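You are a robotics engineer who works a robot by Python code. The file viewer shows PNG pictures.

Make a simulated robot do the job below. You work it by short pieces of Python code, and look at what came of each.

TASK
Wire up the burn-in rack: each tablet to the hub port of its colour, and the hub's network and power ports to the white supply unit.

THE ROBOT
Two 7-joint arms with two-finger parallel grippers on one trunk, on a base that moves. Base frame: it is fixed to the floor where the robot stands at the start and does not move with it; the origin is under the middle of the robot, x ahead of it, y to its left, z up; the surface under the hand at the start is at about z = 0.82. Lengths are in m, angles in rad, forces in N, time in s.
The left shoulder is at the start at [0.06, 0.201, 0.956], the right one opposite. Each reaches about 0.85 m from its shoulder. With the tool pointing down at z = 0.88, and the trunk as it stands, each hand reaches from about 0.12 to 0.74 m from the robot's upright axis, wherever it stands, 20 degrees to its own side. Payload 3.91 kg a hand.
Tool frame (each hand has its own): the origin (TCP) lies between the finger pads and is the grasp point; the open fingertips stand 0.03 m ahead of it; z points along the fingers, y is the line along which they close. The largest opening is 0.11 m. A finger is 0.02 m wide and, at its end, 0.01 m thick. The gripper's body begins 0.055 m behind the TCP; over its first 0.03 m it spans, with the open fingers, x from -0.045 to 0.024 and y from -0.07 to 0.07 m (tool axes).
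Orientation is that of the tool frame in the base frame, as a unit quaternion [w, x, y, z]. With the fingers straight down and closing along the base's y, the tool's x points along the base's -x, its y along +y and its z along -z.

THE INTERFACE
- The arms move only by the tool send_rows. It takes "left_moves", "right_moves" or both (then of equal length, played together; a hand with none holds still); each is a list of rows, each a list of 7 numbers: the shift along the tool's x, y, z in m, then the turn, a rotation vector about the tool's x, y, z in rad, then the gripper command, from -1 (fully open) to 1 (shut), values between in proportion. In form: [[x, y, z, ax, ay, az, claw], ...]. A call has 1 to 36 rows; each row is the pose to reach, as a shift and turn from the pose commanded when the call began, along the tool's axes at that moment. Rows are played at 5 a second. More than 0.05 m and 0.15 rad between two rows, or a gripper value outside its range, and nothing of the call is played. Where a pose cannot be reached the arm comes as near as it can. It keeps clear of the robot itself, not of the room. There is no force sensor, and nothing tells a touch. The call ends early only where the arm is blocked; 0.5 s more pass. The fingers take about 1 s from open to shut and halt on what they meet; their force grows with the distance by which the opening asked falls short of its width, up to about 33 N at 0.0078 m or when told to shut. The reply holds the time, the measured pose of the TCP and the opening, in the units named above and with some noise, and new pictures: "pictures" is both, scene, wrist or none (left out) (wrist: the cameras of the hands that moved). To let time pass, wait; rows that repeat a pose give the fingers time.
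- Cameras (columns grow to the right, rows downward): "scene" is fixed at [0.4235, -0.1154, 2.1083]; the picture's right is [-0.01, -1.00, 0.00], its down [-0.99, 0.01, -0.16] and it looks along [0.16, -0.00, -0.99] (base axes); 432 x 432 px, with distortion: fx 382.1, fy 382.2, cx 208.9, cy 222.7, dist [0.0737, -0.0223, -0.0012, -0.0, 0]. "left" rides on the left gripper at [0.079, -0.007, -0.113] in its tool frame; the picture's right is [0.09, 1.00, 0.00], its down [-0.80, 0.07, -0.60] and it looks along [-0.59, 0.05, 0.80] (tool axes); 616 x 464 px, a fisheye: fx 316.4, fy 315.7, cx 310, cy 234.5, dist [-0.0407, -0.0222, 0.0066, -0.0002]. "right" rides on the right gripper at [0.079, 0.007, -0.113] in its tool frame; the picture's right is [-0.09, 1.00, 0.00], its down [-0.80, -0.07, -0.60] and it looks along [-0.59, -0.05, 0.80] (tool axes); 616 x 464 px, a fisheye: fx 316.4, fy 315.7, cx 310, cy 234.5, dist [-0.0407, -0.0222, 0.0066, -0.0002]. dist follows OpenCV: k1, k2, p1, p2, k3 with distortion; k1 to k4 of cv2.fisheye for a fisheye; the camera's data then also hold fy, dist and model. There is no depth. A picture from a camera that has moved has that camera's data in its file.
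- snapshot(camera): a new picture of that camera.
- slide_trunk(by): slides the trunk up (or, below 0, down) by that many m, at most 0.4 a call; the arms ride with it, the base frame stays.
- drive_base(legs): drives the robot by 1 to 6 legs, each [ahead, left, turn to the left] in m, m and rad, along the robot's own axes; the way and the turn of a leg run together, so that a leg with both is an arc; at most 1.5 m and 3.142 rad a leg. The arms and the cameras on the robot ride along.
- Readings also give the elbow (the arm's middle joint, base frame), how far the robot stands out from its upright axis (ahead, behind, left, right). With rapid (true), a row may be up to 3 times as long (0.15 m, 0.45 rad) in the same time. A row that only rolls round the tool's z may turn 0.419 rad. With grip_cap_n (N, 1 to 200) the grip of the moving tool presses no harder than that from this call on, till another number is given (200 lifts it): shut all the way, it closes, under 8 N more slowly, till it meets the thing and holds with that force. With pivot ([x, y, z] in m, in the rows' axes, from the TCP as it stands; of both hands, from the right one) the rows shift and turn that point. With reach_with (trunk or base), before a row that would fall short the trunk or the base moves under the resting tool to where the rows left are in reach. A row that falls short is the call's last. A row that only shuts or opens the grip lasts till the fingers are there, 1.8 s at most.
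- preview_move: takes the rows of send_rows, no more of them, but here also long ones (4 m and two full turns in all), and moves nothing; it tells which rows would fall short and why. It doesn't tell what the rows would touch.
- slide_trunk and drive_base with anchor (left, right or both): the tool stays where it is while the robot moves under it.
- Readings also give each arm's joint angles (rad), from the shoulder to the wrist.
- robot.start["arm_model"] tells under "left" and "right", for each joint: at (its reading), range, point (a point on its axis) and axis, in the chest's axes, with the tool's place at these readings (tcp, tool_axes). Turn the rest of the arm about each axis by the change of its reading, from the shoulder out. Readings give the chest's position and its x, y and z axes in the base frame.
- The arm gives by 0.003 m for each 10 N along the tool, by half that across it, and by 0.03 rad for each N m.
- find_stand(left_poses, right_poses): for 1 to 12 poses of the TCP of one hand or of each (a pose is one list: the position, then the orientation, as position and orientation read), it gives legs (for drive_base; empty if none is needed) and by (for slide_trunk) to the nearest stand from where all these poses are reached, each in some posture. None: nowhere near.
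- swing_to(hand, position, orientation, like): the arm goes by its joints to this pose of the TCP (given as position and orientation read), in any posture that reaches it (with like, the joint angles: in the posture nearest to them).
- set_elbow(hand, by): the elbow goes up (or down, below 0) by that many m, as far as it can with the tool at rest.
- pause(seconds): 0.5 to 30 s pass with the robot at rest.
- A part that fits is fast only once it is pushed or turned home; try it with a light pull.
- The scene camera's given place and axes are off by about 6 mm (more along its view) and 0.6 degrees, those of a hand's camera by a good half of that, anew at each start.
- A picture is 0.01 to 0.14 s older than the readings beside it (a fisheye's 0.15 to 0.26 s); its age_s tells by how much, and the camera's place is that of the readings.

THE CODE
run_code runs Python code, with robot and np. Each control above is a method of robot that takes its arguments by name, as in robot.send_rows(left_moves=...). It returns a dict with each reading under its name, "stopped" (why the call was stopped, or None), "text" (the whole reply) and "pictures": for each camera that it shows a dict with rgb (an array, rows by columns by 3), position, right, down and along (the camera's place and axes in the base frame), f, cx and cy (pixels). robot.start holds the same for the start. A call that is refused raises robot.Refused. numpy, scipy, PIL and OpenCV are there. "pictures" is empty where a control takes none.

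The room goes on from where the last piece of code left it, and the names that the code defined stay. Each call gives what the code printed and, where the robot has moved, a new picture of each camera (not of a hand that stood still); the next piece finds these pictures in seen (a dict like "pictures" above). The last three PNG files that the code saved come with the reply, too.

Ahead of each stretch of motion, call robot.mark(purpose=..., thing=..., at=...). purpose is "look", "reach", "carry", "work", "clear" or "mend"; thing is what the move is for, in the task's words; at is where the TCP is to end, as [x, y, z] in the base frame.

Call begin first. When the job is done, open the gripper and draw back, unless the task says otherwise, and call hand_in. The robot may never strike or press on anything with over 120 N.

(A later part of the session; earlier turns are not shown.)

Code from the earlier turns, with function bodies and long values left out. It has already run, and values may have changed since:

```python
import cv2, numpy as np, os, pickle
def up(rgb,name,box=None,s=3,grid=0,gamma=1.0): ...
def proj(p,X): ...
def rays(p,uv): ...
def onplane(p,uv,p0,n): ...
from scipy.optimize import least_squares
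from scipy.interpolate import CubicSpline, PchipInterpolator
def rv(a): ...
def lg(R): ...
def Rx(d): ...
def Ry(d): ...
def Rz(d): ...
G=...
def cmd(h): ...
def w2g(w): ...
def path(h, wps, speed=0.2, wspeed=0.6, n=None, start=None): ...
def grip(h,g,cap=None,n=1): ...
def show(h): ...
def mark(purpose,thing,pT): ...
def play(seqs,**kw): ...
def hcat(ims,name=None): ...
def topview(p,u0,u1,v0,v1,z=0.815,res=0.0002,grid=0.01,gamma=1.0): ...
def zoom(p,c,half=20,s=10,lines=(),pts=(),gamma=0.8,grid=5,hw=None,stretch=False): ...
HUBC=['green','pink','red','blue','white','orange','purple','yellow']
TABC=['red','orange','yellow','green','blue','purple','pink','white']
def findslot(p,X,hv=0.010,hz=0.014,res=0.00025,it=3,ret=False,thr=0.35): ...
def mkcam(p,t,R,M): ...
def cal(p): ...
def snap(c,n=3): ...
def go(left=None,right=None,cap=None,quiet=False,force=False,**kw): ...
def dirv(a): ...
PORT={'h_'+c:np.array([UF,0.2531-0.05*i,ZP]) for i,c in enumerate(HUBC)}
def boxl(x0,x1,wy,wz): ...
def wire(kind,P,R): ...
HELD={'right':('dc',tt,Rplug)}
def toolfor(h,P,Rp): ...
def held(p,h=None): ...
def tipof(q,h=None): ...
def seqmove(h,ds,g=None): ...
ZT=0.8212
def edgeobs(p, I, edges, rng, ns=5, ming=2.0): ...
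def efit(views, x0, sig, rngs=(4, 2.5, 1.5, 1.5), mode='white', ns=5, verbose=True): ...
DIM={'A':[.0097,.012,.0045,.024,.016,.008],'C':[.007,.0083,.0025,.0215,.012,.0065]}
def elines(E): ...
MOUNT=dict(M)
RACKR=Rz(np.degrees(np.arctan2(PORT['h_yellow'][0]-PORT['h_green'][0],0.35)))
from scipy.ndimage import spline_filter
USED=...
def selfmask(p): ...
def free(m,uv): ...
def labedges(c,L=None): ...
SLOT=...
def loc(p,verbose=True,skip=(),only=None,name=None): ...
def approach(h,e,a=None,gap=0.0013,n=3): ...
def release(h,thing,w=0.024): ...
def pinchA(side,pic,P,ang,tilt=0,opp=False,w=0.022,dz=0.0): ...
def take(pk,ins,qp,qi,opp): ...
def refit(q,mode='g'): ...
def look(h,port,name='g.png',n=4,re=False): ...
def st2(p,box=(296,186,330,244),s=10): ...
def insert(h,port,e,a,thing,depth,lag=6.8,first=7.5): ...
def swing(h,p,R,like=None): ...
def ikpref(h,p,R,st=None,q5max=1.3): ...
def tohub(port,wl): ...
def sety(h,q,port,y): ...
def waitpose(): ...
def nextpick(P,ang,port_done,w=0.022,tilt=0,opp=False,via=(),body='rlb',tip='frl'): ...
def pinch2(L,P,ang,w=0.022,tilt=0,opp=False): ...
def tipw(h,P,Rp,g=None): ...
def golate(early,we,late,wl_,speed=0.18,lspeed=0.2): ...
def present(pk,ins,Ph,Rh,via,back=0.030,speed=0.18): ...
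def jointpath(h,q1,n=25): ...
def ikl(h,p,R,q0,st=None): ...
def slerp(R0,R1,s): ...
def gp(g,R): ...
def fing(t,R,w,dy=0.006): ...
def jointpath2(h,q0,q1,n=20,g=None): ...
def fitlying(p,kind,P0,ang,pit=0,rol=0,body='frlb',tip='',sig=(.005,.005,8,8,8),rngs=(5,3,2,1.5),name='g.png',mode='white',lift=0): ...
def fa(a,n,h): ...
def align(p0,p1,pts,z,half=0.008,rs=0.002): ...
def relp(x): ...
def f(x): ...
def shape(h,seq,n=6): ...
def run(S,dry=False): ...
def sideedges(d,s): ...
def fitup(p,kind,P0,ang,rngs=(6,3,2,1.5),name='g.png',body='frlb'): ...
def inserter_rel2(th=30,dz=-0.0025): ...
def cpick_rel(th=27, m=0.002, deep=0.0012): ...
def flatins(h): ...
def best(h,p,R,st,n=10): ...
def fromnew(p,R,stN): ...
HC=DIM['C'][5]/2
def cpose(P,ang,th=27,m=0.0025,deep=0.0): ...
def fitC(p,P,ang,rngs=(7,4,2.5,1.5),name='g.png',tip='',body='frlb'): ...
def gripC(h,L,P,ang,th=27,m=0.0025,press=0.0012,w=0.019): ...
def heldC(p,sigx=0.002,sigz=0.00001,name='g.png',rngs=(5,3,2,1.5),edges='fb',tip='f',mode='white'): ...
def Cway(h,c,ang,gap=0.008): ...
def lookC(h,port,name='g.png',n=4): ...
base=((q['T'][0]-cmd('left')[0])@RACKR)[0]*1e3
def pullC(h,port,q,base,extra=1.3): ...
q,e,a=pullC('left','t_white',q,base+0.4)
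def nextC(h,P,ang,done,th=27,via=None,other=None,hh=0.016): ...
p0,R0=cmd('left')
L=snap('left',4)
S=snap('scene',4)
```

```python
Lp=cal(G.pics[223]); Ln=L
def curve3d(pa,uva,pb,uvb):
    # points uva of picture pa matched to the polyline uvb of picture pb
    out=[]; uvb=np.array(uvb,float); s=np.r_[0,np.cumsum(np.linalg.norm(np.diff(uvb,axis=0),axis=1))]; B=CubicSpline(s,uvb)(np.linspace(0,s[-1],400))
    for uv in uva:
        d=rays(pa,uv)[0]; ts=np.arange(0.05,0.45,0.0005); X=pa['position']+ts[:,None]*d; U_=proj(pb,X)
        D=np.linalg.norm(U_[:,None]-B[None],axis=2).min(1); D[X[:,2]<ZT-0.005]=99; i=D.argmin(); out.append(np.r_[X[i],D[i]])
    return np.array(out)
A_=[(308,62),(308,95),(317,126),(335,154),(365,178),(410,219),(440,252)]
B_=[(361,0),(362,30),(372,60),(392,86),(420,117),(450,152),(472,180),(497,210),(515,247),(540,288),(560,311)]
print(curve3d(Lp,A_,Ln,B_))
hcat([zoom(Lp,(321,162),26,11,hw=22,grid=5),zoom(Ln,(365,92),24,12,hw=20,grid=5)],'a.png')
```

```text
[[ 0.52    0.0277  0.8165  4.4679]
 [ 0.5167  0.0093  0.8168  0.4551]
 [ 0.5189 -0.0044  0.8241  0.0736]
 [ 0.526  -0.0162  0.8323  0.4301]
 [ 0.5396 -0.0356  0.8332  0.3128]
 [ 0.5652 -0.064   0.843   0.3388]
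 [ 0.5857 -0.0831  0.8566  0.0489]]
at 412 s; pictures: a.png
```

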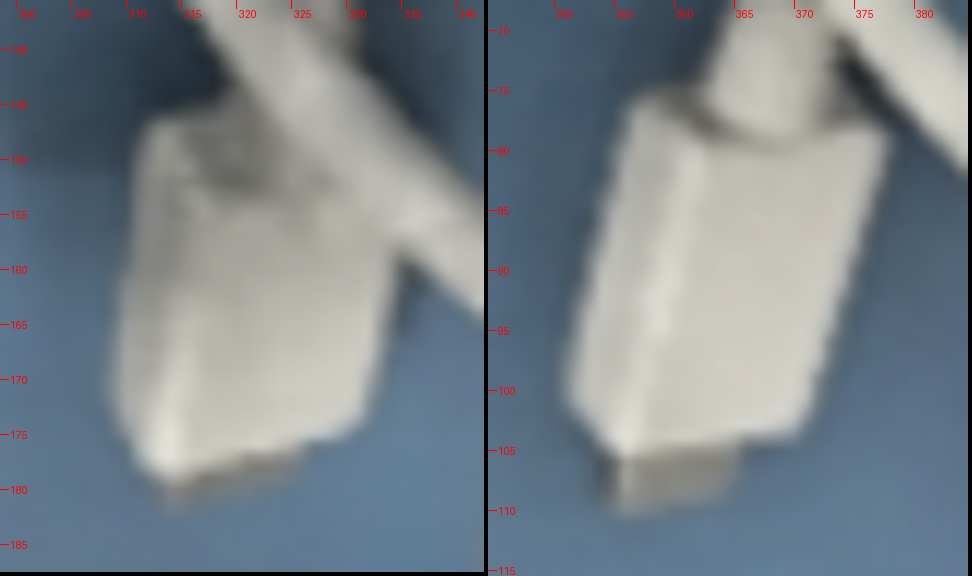

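```python
dC=DIM['C']; xr=-dC[0]-dC[3]; xf_=-dC[0]; hw=dC[4]/2-0.0003; ht=dC[5]/2-0.0002
def fitpts(obs,x0,kind='C',free=(1,1,1,1,1)):
    d=DIM[kind]; C_=np.array([[x,y*(d[4]/2-.0004),z*(d[5]/2-.0003)] for x in(-d[0],-d[0]-d[3]) for y in(-1,1) for z in(-1,1)])
    def pose(x):
        R=Rz(x[2])@Ry(x[3])@Rx(x[4]); return np.array([x[0],x[1],ZT+0.0002-(C_@R.T)[:,2].min()]),R
    def f(x):
        P,R=pose(x); r=[]
        for i,(p,X,uv) in enumerate(obs): r+=[(proj(p,np.array(X)@R.T+P+x[5+3*i:8+3*i])-uv).ravel()/0.5,x[5+3*i:8+3*i]/0.001]
        return np.r_[np.concatenate(r),x[3]/3]
    s=least_squares(f,np.r_[x0,np.zeros(3*len(obs))],x_scale=np.r_[.001,.001,1,1,1,[.001]*(3*len(obs))]); print(np.round(s.x,4),'rms',np.sqrt(np.mean(s.fun**2)))
    return (*pose(s.x),s.x)
P,R,x=fitpts([(Lp,[(xr,-hw,ht),(xf_,-hw,ht),(xf_,hw,ht),(xr,-hw,-ht),(xf_,-hw,-ht)],[(316,153),(314,179.3),(331.5,174.5),(311.5,146.5),(308.5,172)]),
 (Ln,[(xr,-hw,ht),(xr,hw,ht),(xf_,-hw,ht),(xf_,hw,ht),(xr,-hw,-ht),(xf_,-hw,-ht)],[(362,79),(378,78.5),(355.5,105.5),(370.8,104),(356.5,75.5),(351,101.5)])],[0.511,-0.05,-104,0,-20])
Pc,ac=P,x[2]; pg,Rg=cpose(Pc,ac); d=dirv(ac); err=Ln['T'][0]-Ln['cmd'][0]; print(P,err)
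```

```text
[   0.5119   -0.0464 -104.1037   -2.4509  -26.3198    0.0018    0.0004   -0.0021   -0.0018   -0.0004   -0.0001] rms 1.1639321547938504
[ 0.5119 -0.0464  0.8278] [ 0.0009 -0.0004  0.0001]
at 412 s; pictures: none, as the robot has not moved
```

```python
Pc=np.array([0.5115,-0.048]); pg,Rg=cpose(Pc,ac)
mark('reach','USB-C plug of the cable from the pink hub port',pg)
go(left=[(pg+0.014*d+[-0.004,0,0.025],Rg),(pg+0.013*d+[0,0,0.005],Rg,w2g(0.019)),(pg+[0,0,0.003],Rg)],speed=0.07)
L=snap('left',5); up(L['rgb'],'a.png',box=(240,100,420,260),s=6,grid=10)
```

```text
clear:  left {'finger-table': (np.float64(3.0), 7)}
left t=413.9 p [ 0.5183 -0.0181  0.8566] err mm [-1.  -0.9  1.1] deg [ 0.09 -0.25 -0.15] w 0.0192 elb [0.46 0.21 1.31] q [-0.32  1.05  0.04  1.78  0.27  0.39 -1.72]
at 414 s; pictures: scene, left, a.png
```

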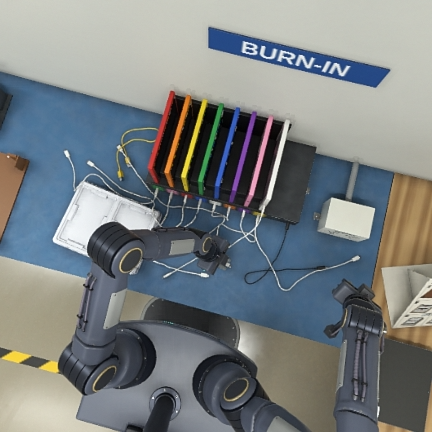

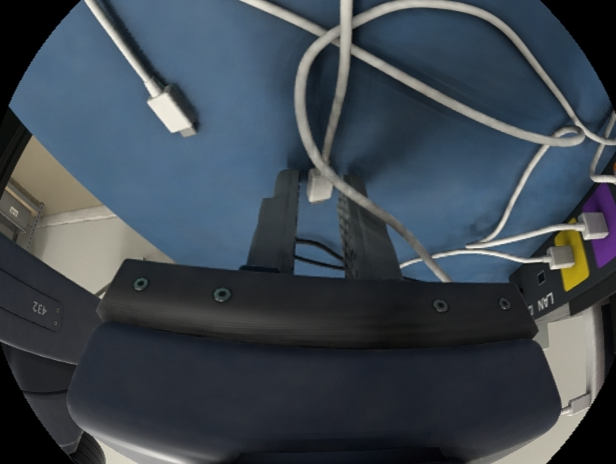

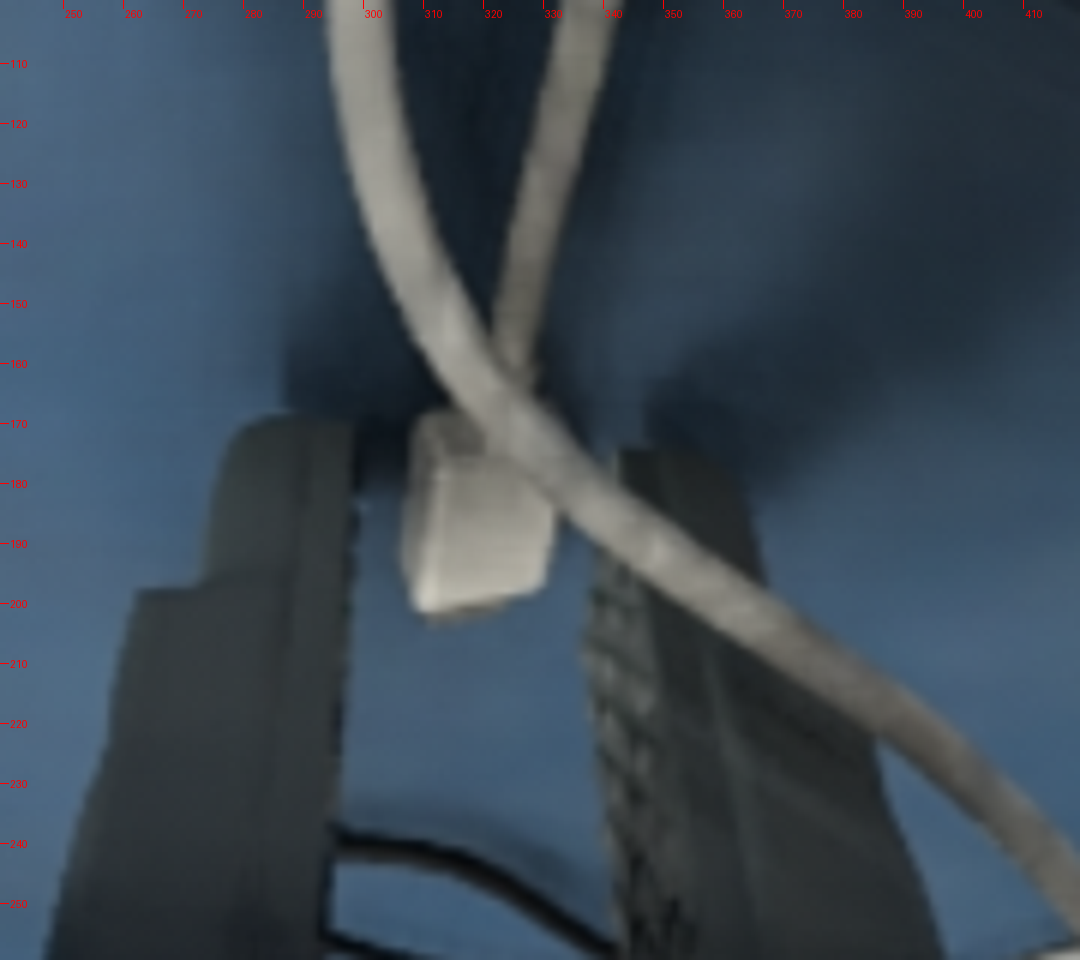

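```python
err=L['T'][0]-L['cmd'][0]; print(err)
grip('left',1.0,cap=4)
p0,R0=cmd('left'); dz=(pg[2]-0.0012-err[2])-p0[2]
seqmove('left',[[0,0,dz*1e3*0.5],[0,0,dz*1e3]]); show('left')
L=snap('left',5); up(L['rgb'],'a.png',box=(270,140,370,230),s=10,grid=10)
```

```text
[-0.0004 -0.0009  0.0003]
left t=415.7 p [ 0.5184 -0.0175  0.8567] err mm [-0.8 -0.3  1.2] deg [-0.02  0.16 -0.18] w 0.0121 elb [0.46 0.21 1.31] q [-0.31  1.05  0.04  1.78  0.27  0.39 -1.72]
left t=416.4 p [ 0.5201 -0.0169  0.8535] err mm [0.9 0.4 2.6] deg [-0.17  0.16 -0.17] w 0.0121 elb [0.45 0.22 1.3 ] q [-0.3   1.06  0.04  1.78  0.27  0.39 -1.72]
at 416 s; pictures: scene, left, a.png
```

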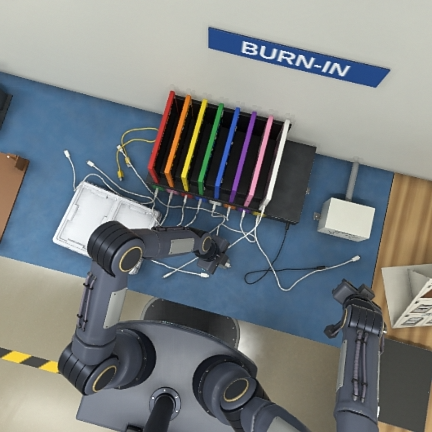

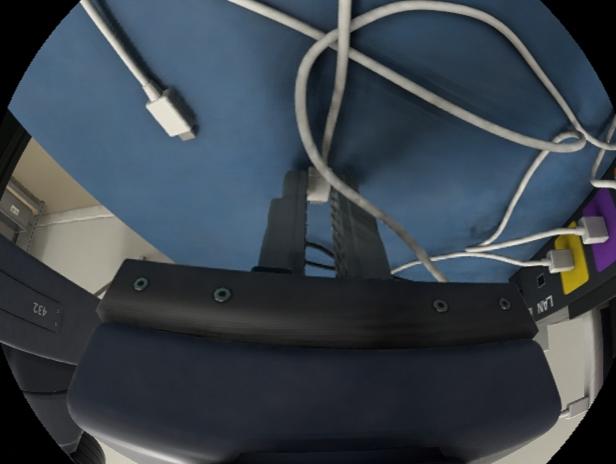

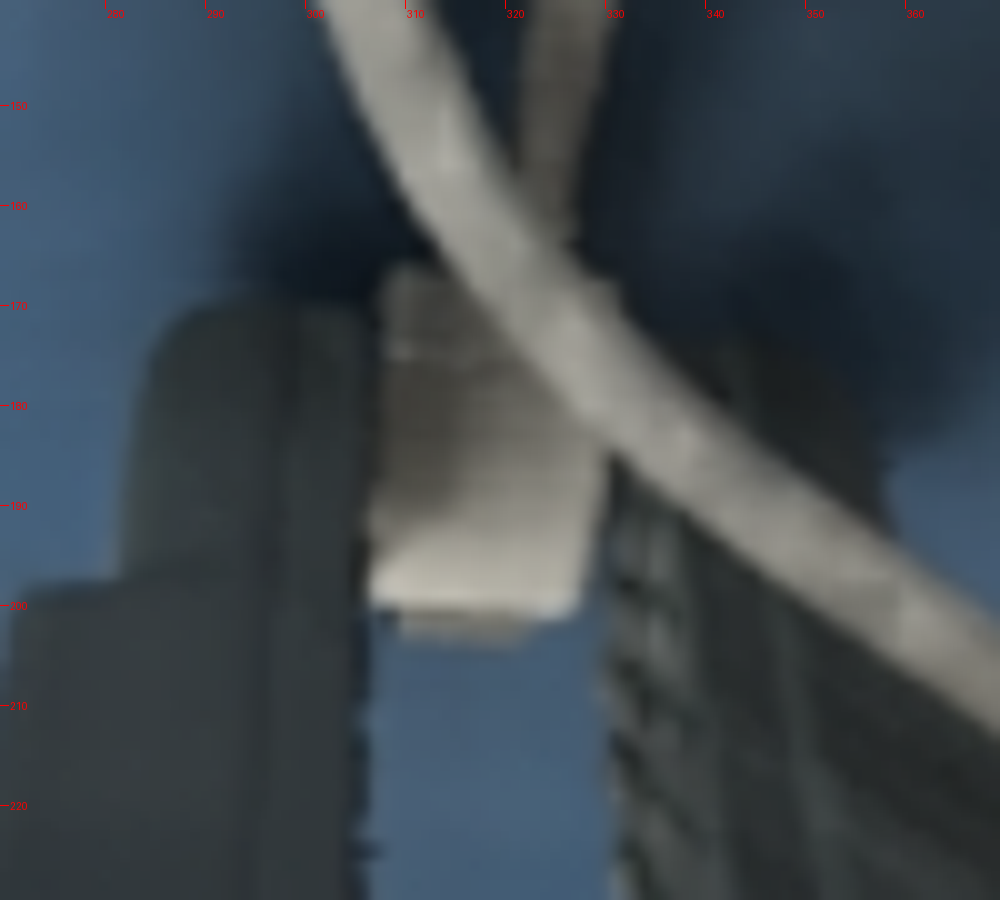

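```python
seqmove('left',[[0,0,-2.0]]); show('left')
L1=snap('left',4)
p0,R0=cmd('left'); play({'left':[(p0+[0,0,0.001],R0,1.0)]*2},grip_cap_n=200); show('left')
HELD['left']=('C',Rg.T@(np.array([*Pc,ZT+HC])-pg),Rg.T@Rz(ac)@Rx(90))
L=snap('left',5); x=heldC(L,name='a.png',edges='f'); print(HELD['left'][1])
hcat([zoom(L1,(318,190),22,10,hw=20),zoom(L,(318,190),22,10,hw=20)],'b.png')
```

```text
left t=416.9 p [ 0.5202 -0.017   0.8519] err mm [1.  0.2 3. ] deg [-0.25  0.08 -0.15] w 0.0120 elb [0.46 0.22 1.3 ] q [-0.3   1.06  0.05  1.78  0.27  0.39 -1.73]
left t=417.6 p [ 0.5202 -0.0168  0.8518] err mm [1.  0.4 1.9] deg [-0.33 -0.04 -0.28] w 0.0114 elb [0.45 0.21 1.3 ] q [-0.32  1.06  0.03  1.78  0.32  0.39 -1.77]
fit [ 0.0003 -0.    ] sd [0.0001 0.    ] n 10 edge res {'0.0': 0.28, '0.1': -0.21}
[-0.0158 -0.      0.0395]
at 418 s; pictures: scene, a.png, b.png
```

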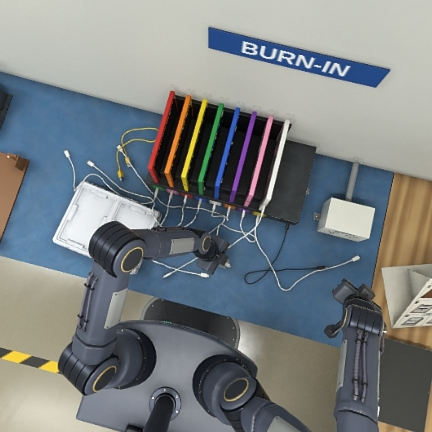

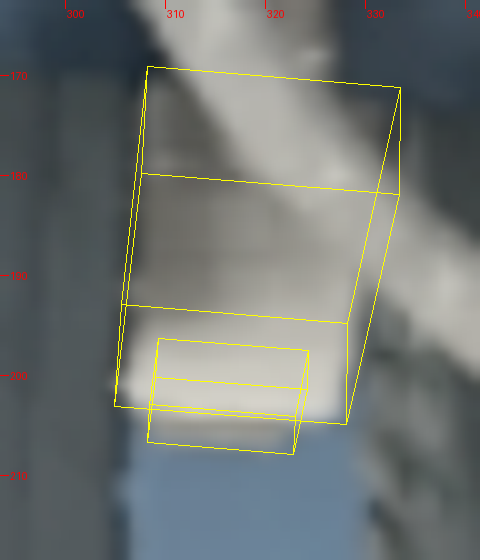

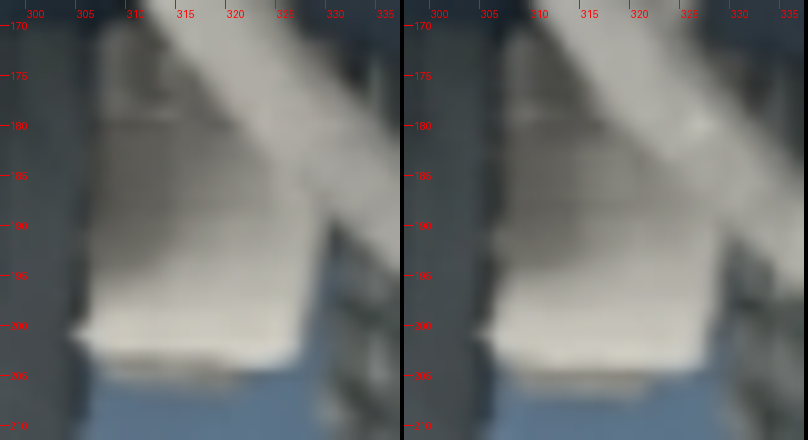

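```python
def toTab(h,c,ang,other=None,gap=0.008,way=None):
    wl=way or Cway(h,c,ang,gap)
    S={h:shape(h,path(h,wl,speed=0.2,wspeed=0.68),3)}
    if other:
        for k,w in other.items(): S[k]=path(k,w,n=len(S[h]))
    mark('carry','USB-C plug to the %s tablet'%c,toolfor(h,PORT['t_'+c]+[0.006,0,0],RACKR)[0])
    run(S)
    return lookC(h,'t_'+c,name='a.png',n=5)
q,e,a=toTab('left','pink',ac,gap=0.009)
```

```text
left {'finger-table': (np.float64(1.9), 0), 'finger-tablets': (np.float64(15.9), 22)}
left t=422.5 p [ 0.668  -0.0169  0.9664] err mm [1.5 0.3 1.2] deg [-0.16  0.2   0.03] w 0.0114 elb [0.49 0.33 1.22] q [ 0.16  1.19  0.28  1.7   1.9   0.92 -1.57]
  pic 230 tip-port mm [-9.21 -1.77  0.48] deg [0.44 0.19 0.06] tool-cmd [-0.2 -1.8  0.8] slots []
at 423 s; pictures: scene, left, a.png
```

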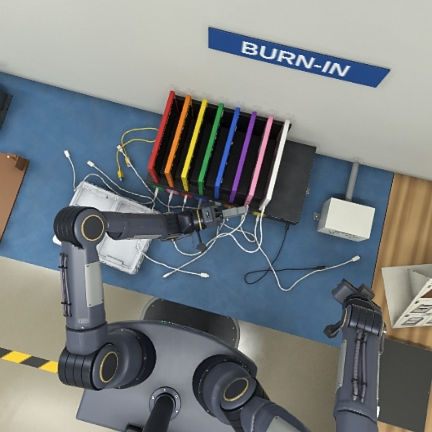

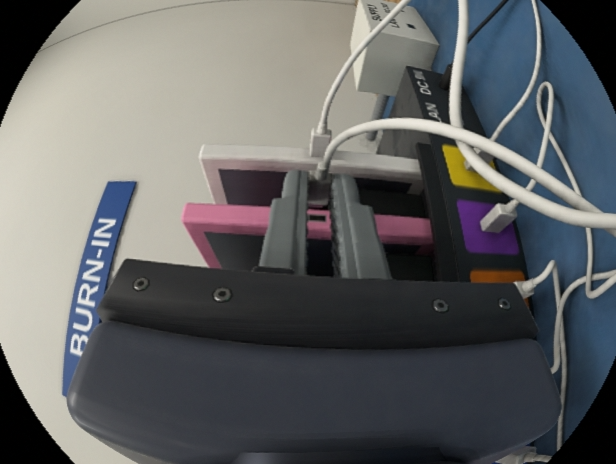

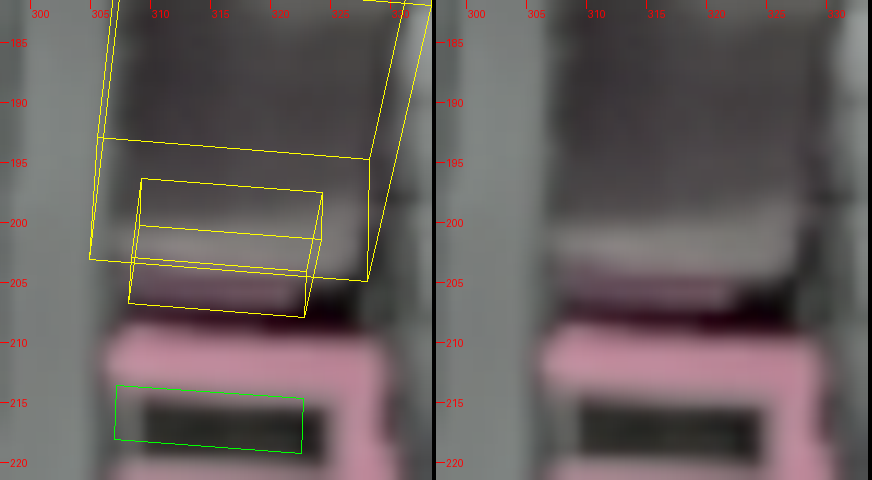

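```python
def tabedges(c,TB_,s=1):
    hw,zt,hn,hf=TB_; P=PORT['t_'+c]; E=[]
    X=lambda v,z,du=0:np.array([P[0]+du,P[1]+v,z])
    for z0,z1 in((0.895,0.925),(1.0,1.03)):
        E.append((X(-s*hf,z0),X(-s*hf,z1),X(0,z0),0)); E.append((X(s*hn,z0),X(s*hn,z1),X(0,z0),0))
    E.append((X(-hw*.6,zt),X(hw*.6,zt),X(0,1.0),0))
    E.append((X(s*hn,zt,0.01),X(s*hn,zt,0.04),X(s*hn,1.0,0.02),0))
    return E
p214=loc(G.pics[215]); TB0=[0.006,1.04,0.006,0.006]
hcat([zoom(p214,(200,215),30,7,hw=35,lines=elines(tabedges('white',TB0)),grid=10),zoom(p214,(405,225),30,7,hw=35,lines=elines(tabedges('white',TB0)),grid=10)],'a.png')
L=G.pics[230]; q=loc(L)
E=tabedges('white',TB0)+tabedges('pink',TB0)
hcat([zoom(q,(215,190),55,5,hw=45,lines=elines(E),grid=10),zoom(q,(440,200),70,4,hw=90,lines=elines(E+[e for c in HUBC for e in labedges(c)]),grid=20)],'b.png')
```

```text
loc 215 left tool-cmd [-0.15 -0.31  1.44] [ 0.17 -0.01 -0.2 ] {'lanh': 0.0, 'lans': 0.0} edges 14 med 0.14
loc 230 left tool-cmd [-0.23 -1.83  0.8 ] [0.44 0.19 0.06] {} edges 25 med 0.31
at 423 s; pictures: a.png, b.png
```

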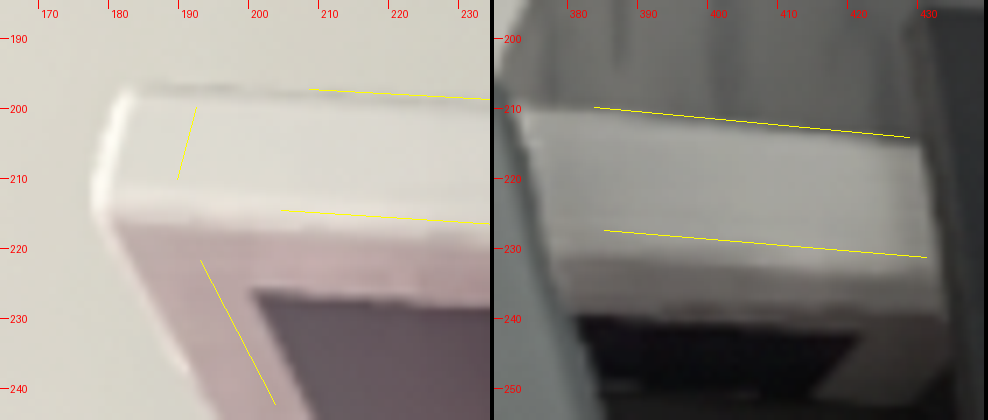

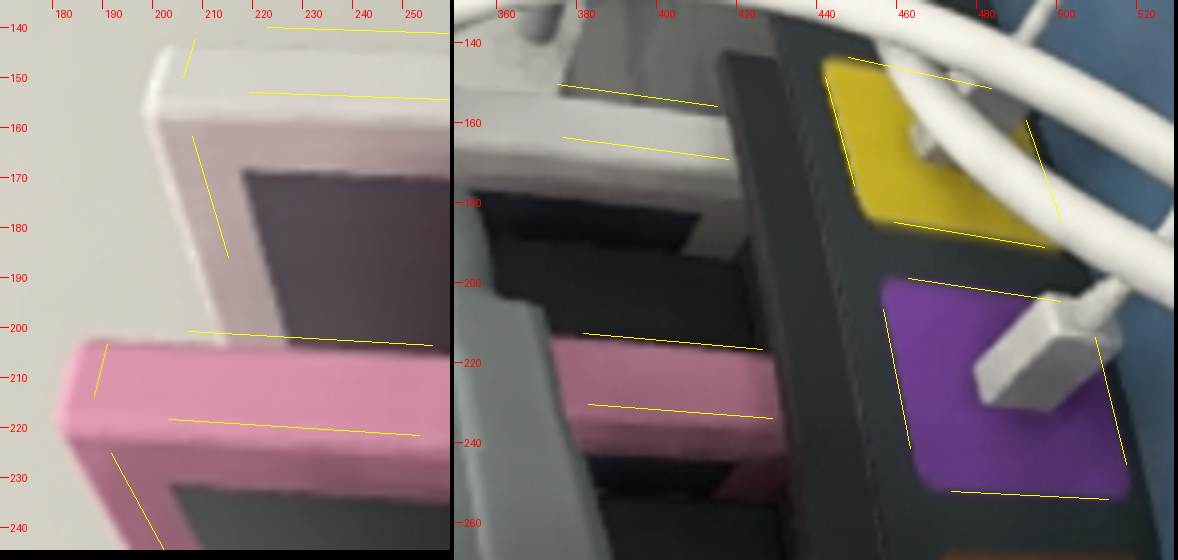

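```python
VS=0.007
def tabedges(c,T_,s=1):
    hf,zt,us,zs1,zs0=T_; P=PORT['t_'+c]; E=[]
    X=lambda v,z,du=0:np.array([P[0]+du,P[1]+v,z])
    E.append((X(-s*hf,0.897),X(-s*hf,0.925),X(0,0.9),1)); E.append((X(-s*hf,1.0),X(-s*hf,1.03),X(0,1.0),0))
    E.append((X(-0.003,zt),X(0.003,zt),X(0,1.0),0))
    if s==1:
        C=X(VS,0.96,0.05)
        E.append((X(VS,0.903,us),X(VS,0.925,us),C,-1)); E.append((X(VS,1.0,us),X(VS,zs1-0.003,us),C,-1))
        E.append((X(VS,zs1,us+0.003),X(VS,zs1,us+0.03),C,-1)); E.append((X(VS,zs0,us+0.002),X(VS,zs0,us+0.011),C,-1))
    return E
c_=onplane(p214,[(200.3,226),(421.5,242.3)],PORT['t_white']+[0,VS,0],[0,1,0]); print(c_-[PORT['t_white'][0],0,0])
V_=[loc(G.pics[i],verbose=False) for i in (214,215,216)]
TABP=efit([(v,lambda x:tabedges('white',x)) for v in V_],[0.0055,1.0465,c_[0,0]-PORT['t_white'][0],c_[0,2],c_[1,2]],[.002]*5,(2.5,1.5),mode='max',ns=3)
def locT(p,c,own=True,verbose=True,d0=None):
    cal(p); t,R=p['T']; m=selfmask(p); I=spline_filter(p['rgb'].astype(float).max(2)); d=np.zeros(6) if d0 is None else np.array(d0,float); s=1 if p['cam']=='left' else -1
    def cam(d):
        tt=t+d[:3]*1e-3; RR=rv(d[3:]*1e-2)@R; q=mkcam(p,tt,RR,MOUNT[p['cam']]); q['T']=(tt,RR); return q
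    i=TABC.index(c); cs=[TABC[j] for j in (i,i+s) if 0<=j<8]
    ok=lambda X:(X-p['position'])[0]/np.linalg.norm(X-p['position'])>0.45
    for it,rng in enumerate((5,2.5,1.6)):
        q=cam(d); pts=[]
        if own:
            X=PORT['t_'+c]; pts.append((X,findslot(q,X,0.0035,0.0062,it=3)))
        E=[e for k in HUBC for e in labedges(k)]; nl=len(E)
        E+=[e for k in cs for j,e in enumerate(tabedges(k,TABP,s)) if k==c or j!=6]
        E=[e for e in E if ok(e[0]) and free(m,proj(q,[e[0],(e[0]+e[1])/2,e[1]]))]
        O=edgeobs(q,I,E,rng,3,ming=5)
        EX=np.array([E[k][0]+s_*(E[k][1]-E[k][0]) for k,s_,_,_,_ in O]); EU=np.array([o[2] for o in O]); EN=np.array([o[3] for o in O])
        def res(d):
            cc=cam(d); r=[d[:3]/1.5,d[3:]/0.25]
            if pts: r.append(((proj(cc,[a[0] for a in pts])-np.array([a[1] for a in pts]))/0.12).ravel())
            r.append(((proj(cc,EX)-EU)*EN).sum(1)/0.45)
            return np.concatenate(r)
        s_=least_squares(res,d,loss='soft_l1' if it==0 else 'cauchy',f_scale=1.5); d=s_.x
    q=cam(d); r=res(d); q['d']=d; q['pts']=[]; q['E']=E
    if verbose: print('  locT',p['id'],'tool-cmd',np.round((q['T'][0]-p['cmd'][0])*1e3,2),np.round(np.degrees(lg(q['T'][1]@p['cmd'][1].T)),2),'own',np.round(r[6:6+2*len(pts)]*.12,2),'edges',len(O),'med %.2f'%(np.median(np.abs(r[6+2*len(pts):]))*.45))
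    return q
for i in (215,216,218,220): locT(G.pics[i],'white',own=i==215); loc(G.pics[i])
q0=locT(G.pics[230],'pink',own=False); q=locT(G.pics[230],'pink')
print(proj(q0,PORT['t_pink']),proj(q,PORT['t_pink']))
hcat([zoom(q,(215,190),55,5,hw=45,lines=elines(q['E']),grid=10),zoom(q,(440,200),70,4,hw=90,lines=elines(q['E']),grid=20)],'b.png')
```

```text
[[ 0.0131 -0.0881  1.0357]
 [ 0.014  -0.0881  0.8961]]
fit [0.0052 1.0461 0.0136 1.0357 0.8953] sd [0.0001 0.0001 0.0001 0.0001 0.0001] n 60 edge res {'0.0': 0.06, '0.1': -0.41, '0.2': -0.15, '0.3': -0.09, '0.4': 0.26, '0.5': -0.03, '0.6': -0.02, '1.0': 0.17, '1.1': -0.22, '1.2': 0.09, '1.3': 0.0, '1.4': 0.45, '1.5': 0.13, '1.6': -0.13, '2.0': -0.09, '2.1': -0.46, '2.2': 1.58, '2.3': -0.29, '2.4': -0.2, '2.5': -0.1, '2.6': 0.16}
  locT 215 tool-cmd [ 0.6  -0.63  0.81] [ 0.13 -0.03 -0.14] own [ 0.01 -0.03] edges 26 med 0.47
loc 215 left tool-cmd [-0.15 -0.31  1.44] [ 0.17 -0.01 -0.2 ] {'lanh': 0.0, 'lans': 0.0} edges 14 med 0.14
  locT 216 tool-cmd [-2.   -1.32  1.12] [ 0.35 -0.16 -0.14] own [] edges 24 med 0.15
loc 216 left tool-cmd [-1.38 -0.99  0.81] [ 0.11 -0.01 -0.26] {'lanh': 0.2} edges 15 med 0.21
  locT 218 tool-cmd [-4.85 -2.04  0.56] [ 0.11 -0.09 -0.39] own [] edges 35 med 0.20
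loc 218 left tool-cmd [-5.   -1.69  0.84] [ 0.06 -0.01 -0.49] {'lanh': 0.1} edges 17 med 0.18
  locT 220 tool-cmd [-8.68 -1.12  0.93] [ 0.08 -0.05 -1.13] own [] edges 31 med 0.14
loc 220 left tool-cmd [-8.57 -1.    0.88] [ 0.07 -0.03 -1.15] {'lanh': 0.1} edges 17 med 0.25
  locT 230 tool-cmd [-1.05 -1.18  1.47] [ 0.45 -0.03 -0.66] own [] edges 50 med 0.28
  locT 230 tool-cmd [-1.05 -1.42  1.56] [ 0.54  0.01 -0.57] own [-0.   -0.02] edges 49 med 0.22
[[316.173  217.3119]] [[316.2016 217.5291]]
at 423 s; pictures: b.png
```

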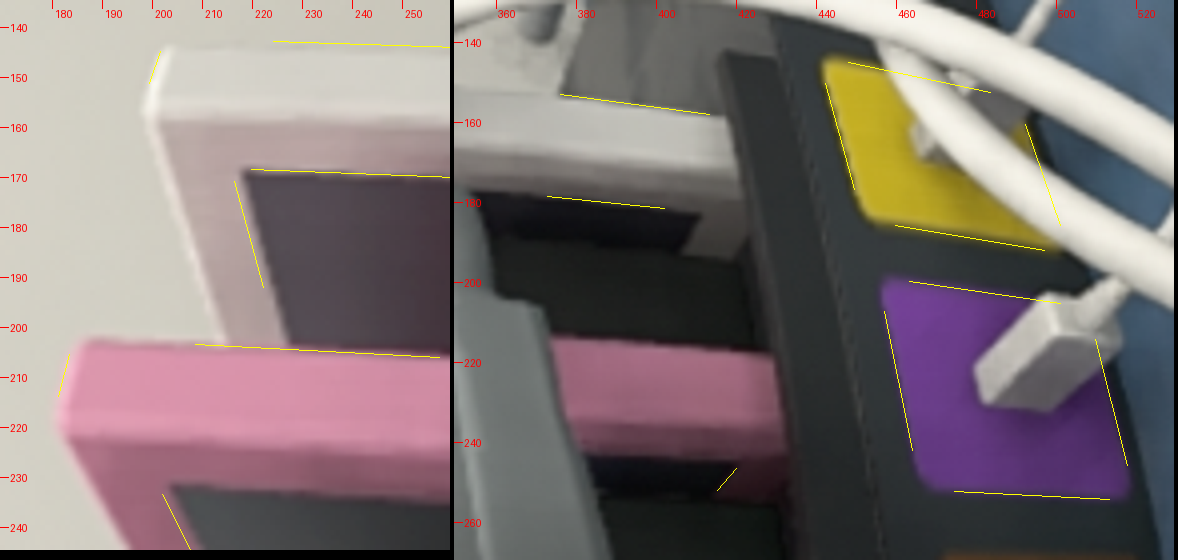

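```python
TABP=np.array([0.0052,1.0452,0.0136,1.0350,0.8954])
for rep in range(2):
    V_=[(locT(G.pics[i],c,own=o,verbose=rep==1),c) for i,c,o in ((214,'white',True),(215,'white',True),(230,'pink',True))]
    views=[(v,(lambda x,c=c:tabedges(c,x))) for v,c in V_]+[(V_[2][0],lambda x:tabedges('white',x)[:6])]
    TABP=efit(views,TABP,[.001,.0005,.001,.0002,.0002],(2.5,1.5),mode='max',ns=3,verbose=rep==1)
def lookC(h,port,name='g.png',n=4,own=False):
    p=snap(h,n); q=locT(p,port[2:],own=own,verbose=False); P,Rp=tipof(q); e=(P-PORT[port])@RACKR; a=np.degrees(lg(RACKR.T@Rp))
    print('  pic',p['id'],'tip-port mm',np.round(e*1e3,2),'deg',np.round(a,2),'tool-cmd',np.round((q['T'][0]-p['cmd'][0])*1e3,1))
    if name:
        c=proj(q,P-0.002*Rp[:,0])[0]; sv,sz=SLOT['t']
        hcat([zoom(q,c,20,12,hw=18,lines=held(q)+[(boxl(0,0,sv,sz)[0]@RACKR.T+PORT[port],(0,255,0))],grid=5,gamma=0.7),zoom(q,c,20,12,hw=18,grid=5,gamma=0.7)],name)
    return q,e,a
q,e,a=lookC('left','t_pink',own=True,name='a.png')
```

```text
locT 214 tool-cmd [ 0.69 -0.69  0.84] [ 0.17 -0.   -0.16] own [-0.    0.02] edges 26 med 0.19
  locT 215 tool-cmd [ 0.65 -0.66  0.83] [ 0.18 -0.02 -0.17] own [0.   0.02] edges 26 med 0.13
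  locT 230 tool-cmd [-1.99 -0.86  1.29] [ 0.38 -0.38 -0.62] own [0.02 0.03] edges 52 med 0.18
fit [0.0052 1.0452 0.0134 1.035  0.8952] sd [0.0001 0.0001 0.0001 0.0001 0.0001] n 81 edge res {'0.0': 0.05, '0.1': -0.34, '0.2': 0.04, '0.3': -0.25, '0.4': 0.16, '0.5': -0.02, '0.6': 0.05, '1.0': 0.0, '1.1': -0.33, '1.2': 0.0, '1.3': -0.28, '1.4': 0.19, '1.5': -0.0, '1.6': 0.06, '2.0': 0.63, '2.1': -0.1, '2.2': -0.08, '2.3': 0.06, '2.4': 0.0, '2.5': -0.08, '2.6': -0.09, '3.0': -0.29, '3.1': -0.92, '3.2': 0.03, '3.3': -0.06, '3.4': 0.08, '3.5': 0.1}
  pic 231 tip-port mm [-11.35  -1.14   1.31] deg [ 0.38 -0.4  -0.63] tool-cmd [-2.  -0.8  1.3]
at 423 s; pictures: a.png
```

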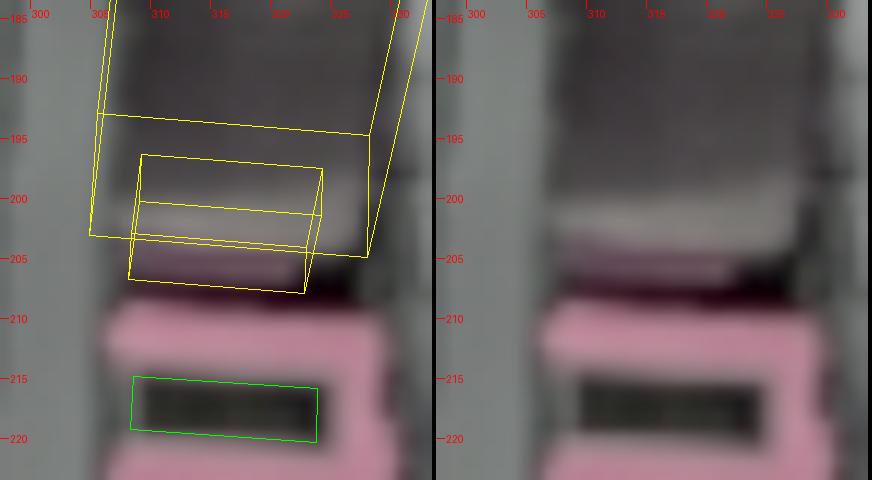

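```python
def slotedges(c):
    P=PORT['t_'+c]; hv,hz=0.00145,0.00425
    return [(P+[0,s*hv,-hz*.6],P+[0,s*hv,hz*.6],P,-1) for s in(-1,1)]+[(P+[0,-hv*.4,s*hz],P+[0,hv*.4,s*hz],P,-1) for s in(-1,1)]
def locT(p,c,own=True,verbose=True,d0=None,near=False):
    cal(p); t,R=p['T']; m=selfmask(p); I=spline_filter(p['rgb'].astype(float).max(2)); d=np.zeros(6) if d0 is None else np.array(d0,float); s=1 if p['cam']=='left' else -1
    def cam(d):
        tt=t+d[:3]*1e-3; RR=rv(d[3:]*1e-2)@R; q=mkcam(p,tt,RR,MOUNT[p['cam']]); q['T']=(tt,RR); return q
    i=TABC.index(c); nb=[TABC[j] for j in (i+s,) if 0<=j<8]
    ok=lambda X:(X-p['position'])[0]/np.linalg.norm(X-p['position'])>0.45
    for it,rng in enumerate((5,2.5,1.6,1.6)):
        q=cam(d)
        E=[(e,0.6) for k in HUBC for e in labedges(k)]+[(e,0.7) for k in nb for j,e in enumerate(tabedges(k,TABP,s)) if j not in(1,6)]+[(e,0.3) for j,e in enumerate(tabedges(c,TABP,s)) if j!=1]
        E=[(e,w) for e,w in E if ok(e[0]) and free(m,proj(q,[e[0],(e[0]+e[1])/2,e[1]]))]
        ne=len(E)
        if own and it>0: E+=[(e,0.2) for e in slotedges(c)]
        W=np.array([w for e,w in E]); E=[e for e,w in E]
        O=edgeobs(q,I,E,rng,3,ming=5); K=np.array([o[0] for o in O])
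        EX=np.array([E[k][0]+s_*(E[k][1]-E[k][0]) for k,s_,_,_,_ in O]); EU=np.array([o[2] for o in O]); EN=np.array([o[3] for o in O])
        res=lambda d:np.r_[d[:3]/1.5,d[3:]/0.25,((proj(cam(d),EX)-EU)*EN).sum(1)/W[K]]
        d=least_squares(res,d,loss='soft_l1' if it==0 else 'cauchy',f_scale=1.5).x
    q=cam(d); r=res(d)[6:]*W[K]; q['d']=d; q['pts']=[]; q['E']=E
    if verbose: print('  locT',p['id'],'tool-cmd',np.round((q['T'][0]-p['cmd'][0])*1e3,2),np.round(np.degrees(lg(q['T'][1]@p['cmd'][1].T)),2),'slot',np.round([r[K==k].mean() for k in range(ne,len(E)) if (K==k).any()],2),'edges',len(O),'med %.2f'%np.median(np.abs(r)))
    return q
locT(G.pics[215],'white'); locT(G.pics[231],'pink'); print(cal(G.pics[231])['T'][0]-G.pics[231]['cmd'][0])
q,e,a=lookC('left','t_pink',own=True,name=None)
mark('work','USB-C plug into the pink tablet',toolfor('left',PORT['t_pink']+[0.006,0,0],RACKR)[0])
approach('left',e,None,gap=0.002); q,e,a=lookC('left','t_pink',name='a.png')
```

```text
locT 215 tool-cmd [ 1.36 -0.47  0.46] [-0.05  0.04 -0.2 ] slot [0.06 1.52 0.04] edges 30 med 0.21
  locT 231 tool-cmd [-2.07 -1.34  2.01] [ 0.61 -0.03 -0.17] slot [0.52 0.15 0.87 0.1 ] edges 61 med 0.27
[ 0.0006 -0.0003  0.0001]
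  pic 232 tip-port mm [-11.13  -1.4    1.73] deg [ 0.6  -0.02 -0.15] tool-cmd [-2.1 -1.4  2. ]
  pic 233 tip-port mm [ 0.9  -0.12 -1.87] deg [-0.14  0.21 -0.73] tool-cmd [ 1.1 -1.1 -0.1]
at 424 s; pictures: scene, left, a.png
```

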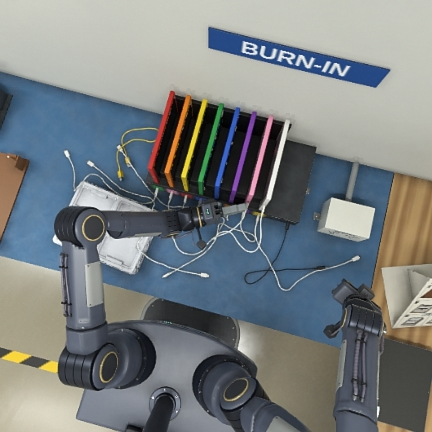

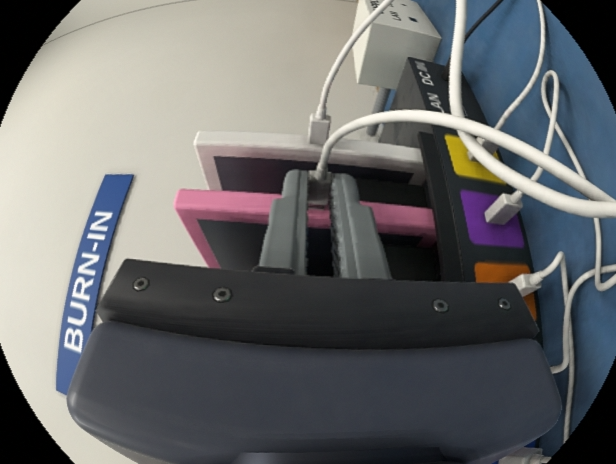

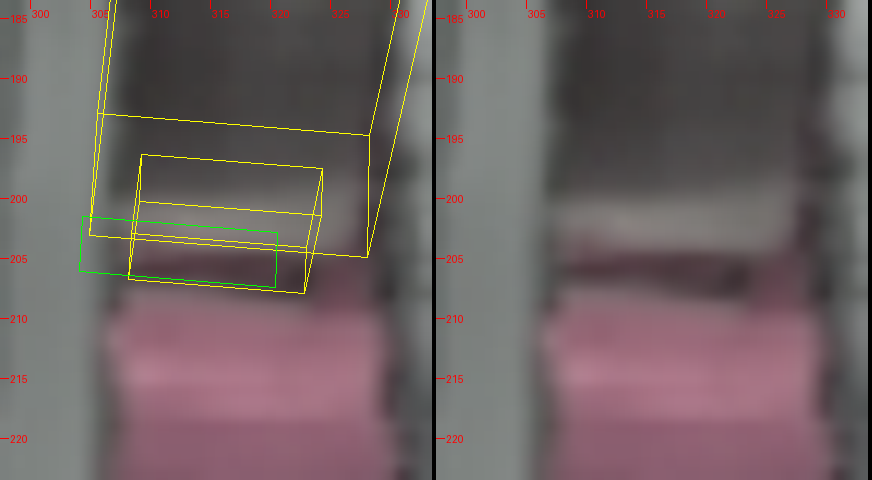

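```python
def overlay(q,c,name):
    i=TABC.index(c); E=tabedges(c,TABP)+tabedges(TABC[min(7,i+1)],TABP)+[e for k in HUBC for e in labedges(k)]+slotedges(c)
    im=zoom(q,(350,195),75,3,hw=190,lines=elines(E),grid=20,gamma=0.7)
    if name: im.save(name)
    return im
p=G.pics[233]; q=locT(p,'pink',own=False)
I=spline_filter(p['rgb'].astype(float).max(2))
for nm,E in (('pink',tabedges('pink',TABP)),('white',tabedges('white',TABP)),('Ly',labedges('yellow')),('Lp',labedges('purple')),('Lo',labedges('orange'))):
    O=edgeobs(q,I,E,4,3,ming=3); out={}
    for k,t,u,nn,g in O: out.setdefault(k,[]).append(round(float((u-proj(q,E[k][0]+t*(E[k][1]-E[k][0]))[0])@nn),1))
    print(nm,out)
overlay(q,'pink','a.png')
hcat([zoom(q,(205,185),55,6,hw=35,lines=elines(tabedges('pink',TABP)+tabedges('white',TABP)),grid=10),zoom(q,(415,200),55,6,hw=45,lines=elines(tabedges('pink',TABP)+tabedges('white',TABP)),grid=10,gamma=0.5)],'b.png')
```

```text
locT 233 tool-cmd [ 1.13 -1.14 -0.09] [-0.14  0.21 -0.73] slot [] edges 51 med 0.29
pink {0: [-0.2, -0.2, -0.2], 1: [0.0, 0.0, 1.5], 2: [-0.0, -0.1, -0.1], 3: [-0.1, -0.1, -0.3], 4: [0.0, 0.0, -0.1], 5: [2.2, 2.4, 2.4], 6: [0.0, -0.1, -0.1]}
white {0: [0.8, 0.8, 0.9], 1: [2.1, 1.9, 1.9], 2: [0.0, -0.1, -0.3], 3: [0.3, 0.4, 0.4], 4: [0.5, 0.5, 0.6], 5: [1.6, 1.5, 1.5], 6: [-0.2, -0.2, -0.1]}
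Ly {0: [-3.4, 0.0], 1: [0.3, -0.2], 2: [0.6, 0.6, 0.6], 3: [0.3, 0.3, 0.3]}
Lp {0: [-3.2, 0.1, 0.0], 1: [0.6, 0.7, 0.8], 2: [0.3, 0.0, 0.0], 3: [0.1, 0.1, 0.0]}
Lo {0: [0.6, 0.7, 0.7], 1: [1.1, 1.2], 3: [-0.1]}
at 424 s; pictures: a.png, b.png
```

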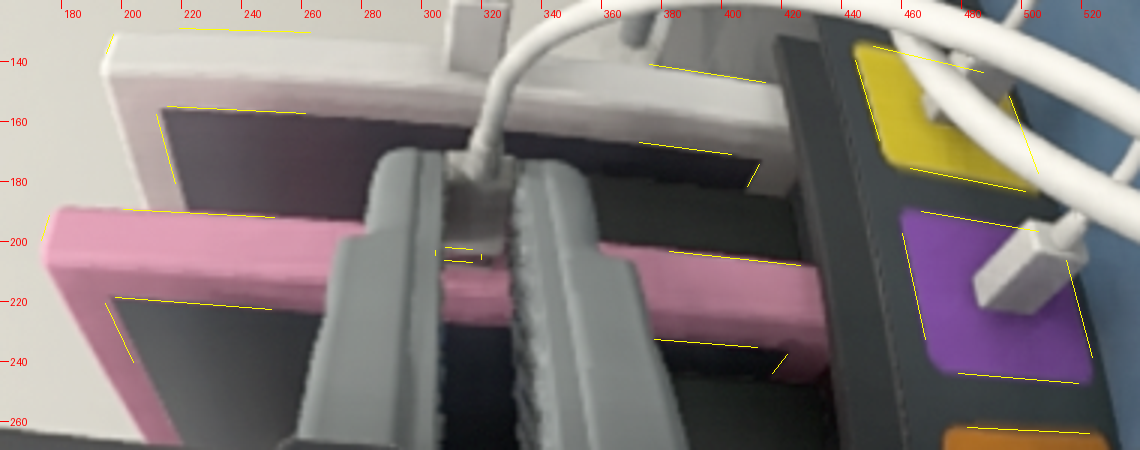

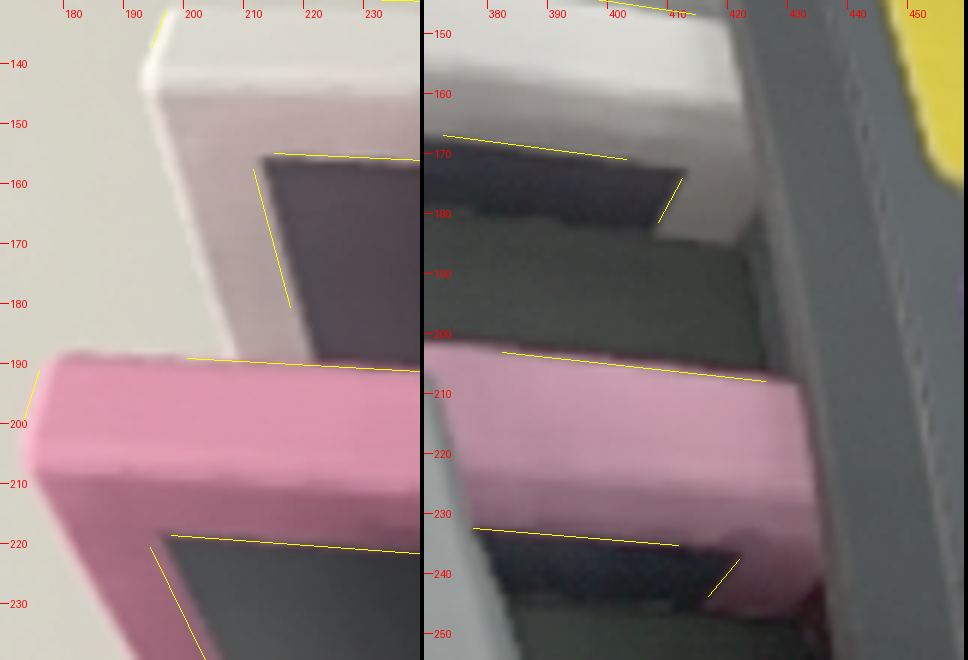

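```python
def locT(p,c,own=True,verbose=True,d0=None):
    cal(p); t,R=p['T']; m=selfmask(p); I=spline_filter(p['rgb'].astype(float).max(2)); d=np.zeros(6) if d0 is None else np.array(d0,float); s=1 if p['cam']=='left' else -1
    def cam(d):
        tt=t+d[:3]*1e-3; RR=rv(d[3:]*1e-2)@R; q=mkcam(p,tt,RR,MOUNT[p['cam']]); q['T']=(tt,RR); return q
    i=TABC.index(c); nb=[TABC[j] for j in (i+s,) if 0<=j<8]
    ok=lambda X:(X-p['position'])[0]/np.linalg.norm(X-p['position'])>0.45
    for it,rng in enumerate((7,4,2.5,1.8)):
        q=cam(d)
        E=[(e,0.6,'L%s%d'%(k[0],j)) for k in HUBC for j,e in enumerate(labedges(k))]+[(e,0.5,'n%d'%j) for k in nb for j,e in enumerate(tabedges(k,TABP,s)) if j not in(1,2)]+[(e,0.25,'t%d'%j) for j,e in enumerate(tabedges(c,TABP,s)) if j not in(1,2)]
        E=[x for x in E if ok(x[0][0]) and free(m,proj(q,[x[0][0],(x[0][0]+x[0][1])/2,x[0][1]]))]
        if own and it>1: E+=[(e,0.25,'s%d'%j) for j,e in enumerate(slotedges(c))]
        W=np.array([x[1] for x in E]); N=[x[2] for x in E]; E=[x[0] for x in E]
        O=edgeobs(q,I,E,rng,3,ming=4); K=np.array([o[0] for o in O])
        EX=np.array([E[k][0]+s_*(E[k][1]-E[k][0]) for k,s_,_,_,_ in O]); EU=np.array([o[2] for o in O]); EN=np.array([o[3] for o in O])
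        res=lambda d:np.r_[d[:3]/2,d[3:]/0.3,((proj(cam(d),EX)-EU)*EN).sum(1)/W[K]]
        d=least_squares(res,d,loss='soft_l1' if it<3 else 'cauchy',f_scale=2).x
    q=cam(d); r=res(d)[6:]*W[K]; q['d']=d; q['pts']=[]; q['E']=E; q['res']={N[k]:round(float(np.median(r[K==k])),1) for k in sorted(set(K))}
    if verbose: print('  locT',p['id'],'tool-cmd',np.round((q['T'][0]-p['cmd'][0])*1e3,2),np.round(np.degrees(lg(q['T'][1]@p['cmd'][1].T)),2),q['res'])
    return q
for i,c,o in ((215,'white',1),(216,'white',0),(220,'white',0),(231,'pink',1),(233,'pink',0)):
    q=locT(G.pics[i],c,own=o); print('     readings',np.round((G.pics[i]['tool'][0]-G.pics[i]['cmd'][0])*1e3,1),np.round((G.pics[i]['T'][0]-G.pics[i]['cmd'][0])*1e3,1))
q,e,a=lookC('left','t_pink',name='a.png')
```

```text
locT 215 tool-cmd [ 1.28 -0.53  0.64] [ 0.02  0.03 -0.22] {'Lp0': -0.2, 'Ly0': -0.1, 'Ly1': -0.5, 'Ly2': -0.7, 'Ly3': 0.2, 't5': -0.1, 't6': 0.1, 's0': 0.3, 's1': 1.5, 's2': 1.6, 's3': 0.2}
     readings [ 0.3 -0.7  0.3] [ 0.4 -0.2  0.1]
  locT 216 tool-cmd [-0.89 -1.44  0.54] [ 0.18 -0.03 -0.23] {'Lp0': -0.2, 'Ly0': -0.1, 'Ly1': -0.3, 'Ly2': -0.5, 'Ly3': -0.1, 't4': 0.0, 't5': 0.0, 't6': 0.1}
     readings [-1.4 -1.9  1.4] [ 0.1 -0.8  0.4]
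  locT 220 tool-cmd [-8.36 -1.41  0.6 ] [ 0.13 -0.05 -1.18] {'Lp0': -0.0, 'Lp1': -0.3, 'Ly0': 0.3, 'Ly1': -0.0, 'Ly2': -1.1, 'Ly3': -0.3, 't0': -0.1, 't4': 0.0, 't5': 0.0, 't6': -0.0}
     readings [-8.3 -1.5 -0.1] [-8.  -2.1 -0. ]
  locT 231 tool-cmd [-2.07 -1.28  2.13] [ 0.65  0.01 -0.22] {'Lo0': -0.8, 'Lp0': 0.3, 'Lp1': 0.0, 'Lp2': -0.1, 'Lp3': -0.2, 'Ly0': -0.3, 'Ly1': 0.1, 'Ly2': -0.8, 'Ly3': -0.1, 'n0': -0.5, 'n3': -0.4, 'n4': -0.3, 'n5': -0.0, 'n6': -0.2, 't5': -0.0, 't6': -0.1, 's0': 0.5, 's1': 0.2, 's2': 0.8, 's3': 0.2}
     readings [1.5 0.3 1.2] [ 0.6 -0.3  0.1]
  locT 233 tool-cmd [-0.75 -0.47  0.96] [-0.06  0.15 -0.28] {'Lo0': -1.0, 'Lp0': 0.1, 'Lp1': -0.2, 'Lp2': 0.1, 'Lp3': -0.2, 'Ly0': -0.2, 'Ly1': 0.1, 'Ly2': -0.7, 'Ly3': -0.1, 'n0': -0.7, 'n3': -0.4, 'n4': -0.3, 'n5': 0.3, 'n6': -0.2, 't0': 0.3, 't4': 0.0, 't5': -0.1, 't6': 0.1}
     readings [-1.1 -0.7  0.3] [-0.2 -0.5  0.2]
  pic 234 tip-port mm [-0.76  0.81 -0.84] deg [-0.06  0.15 -0.27] tool-cmd [-0.8 -0.5  0.9]
at 424 s; pictures: a.png
```

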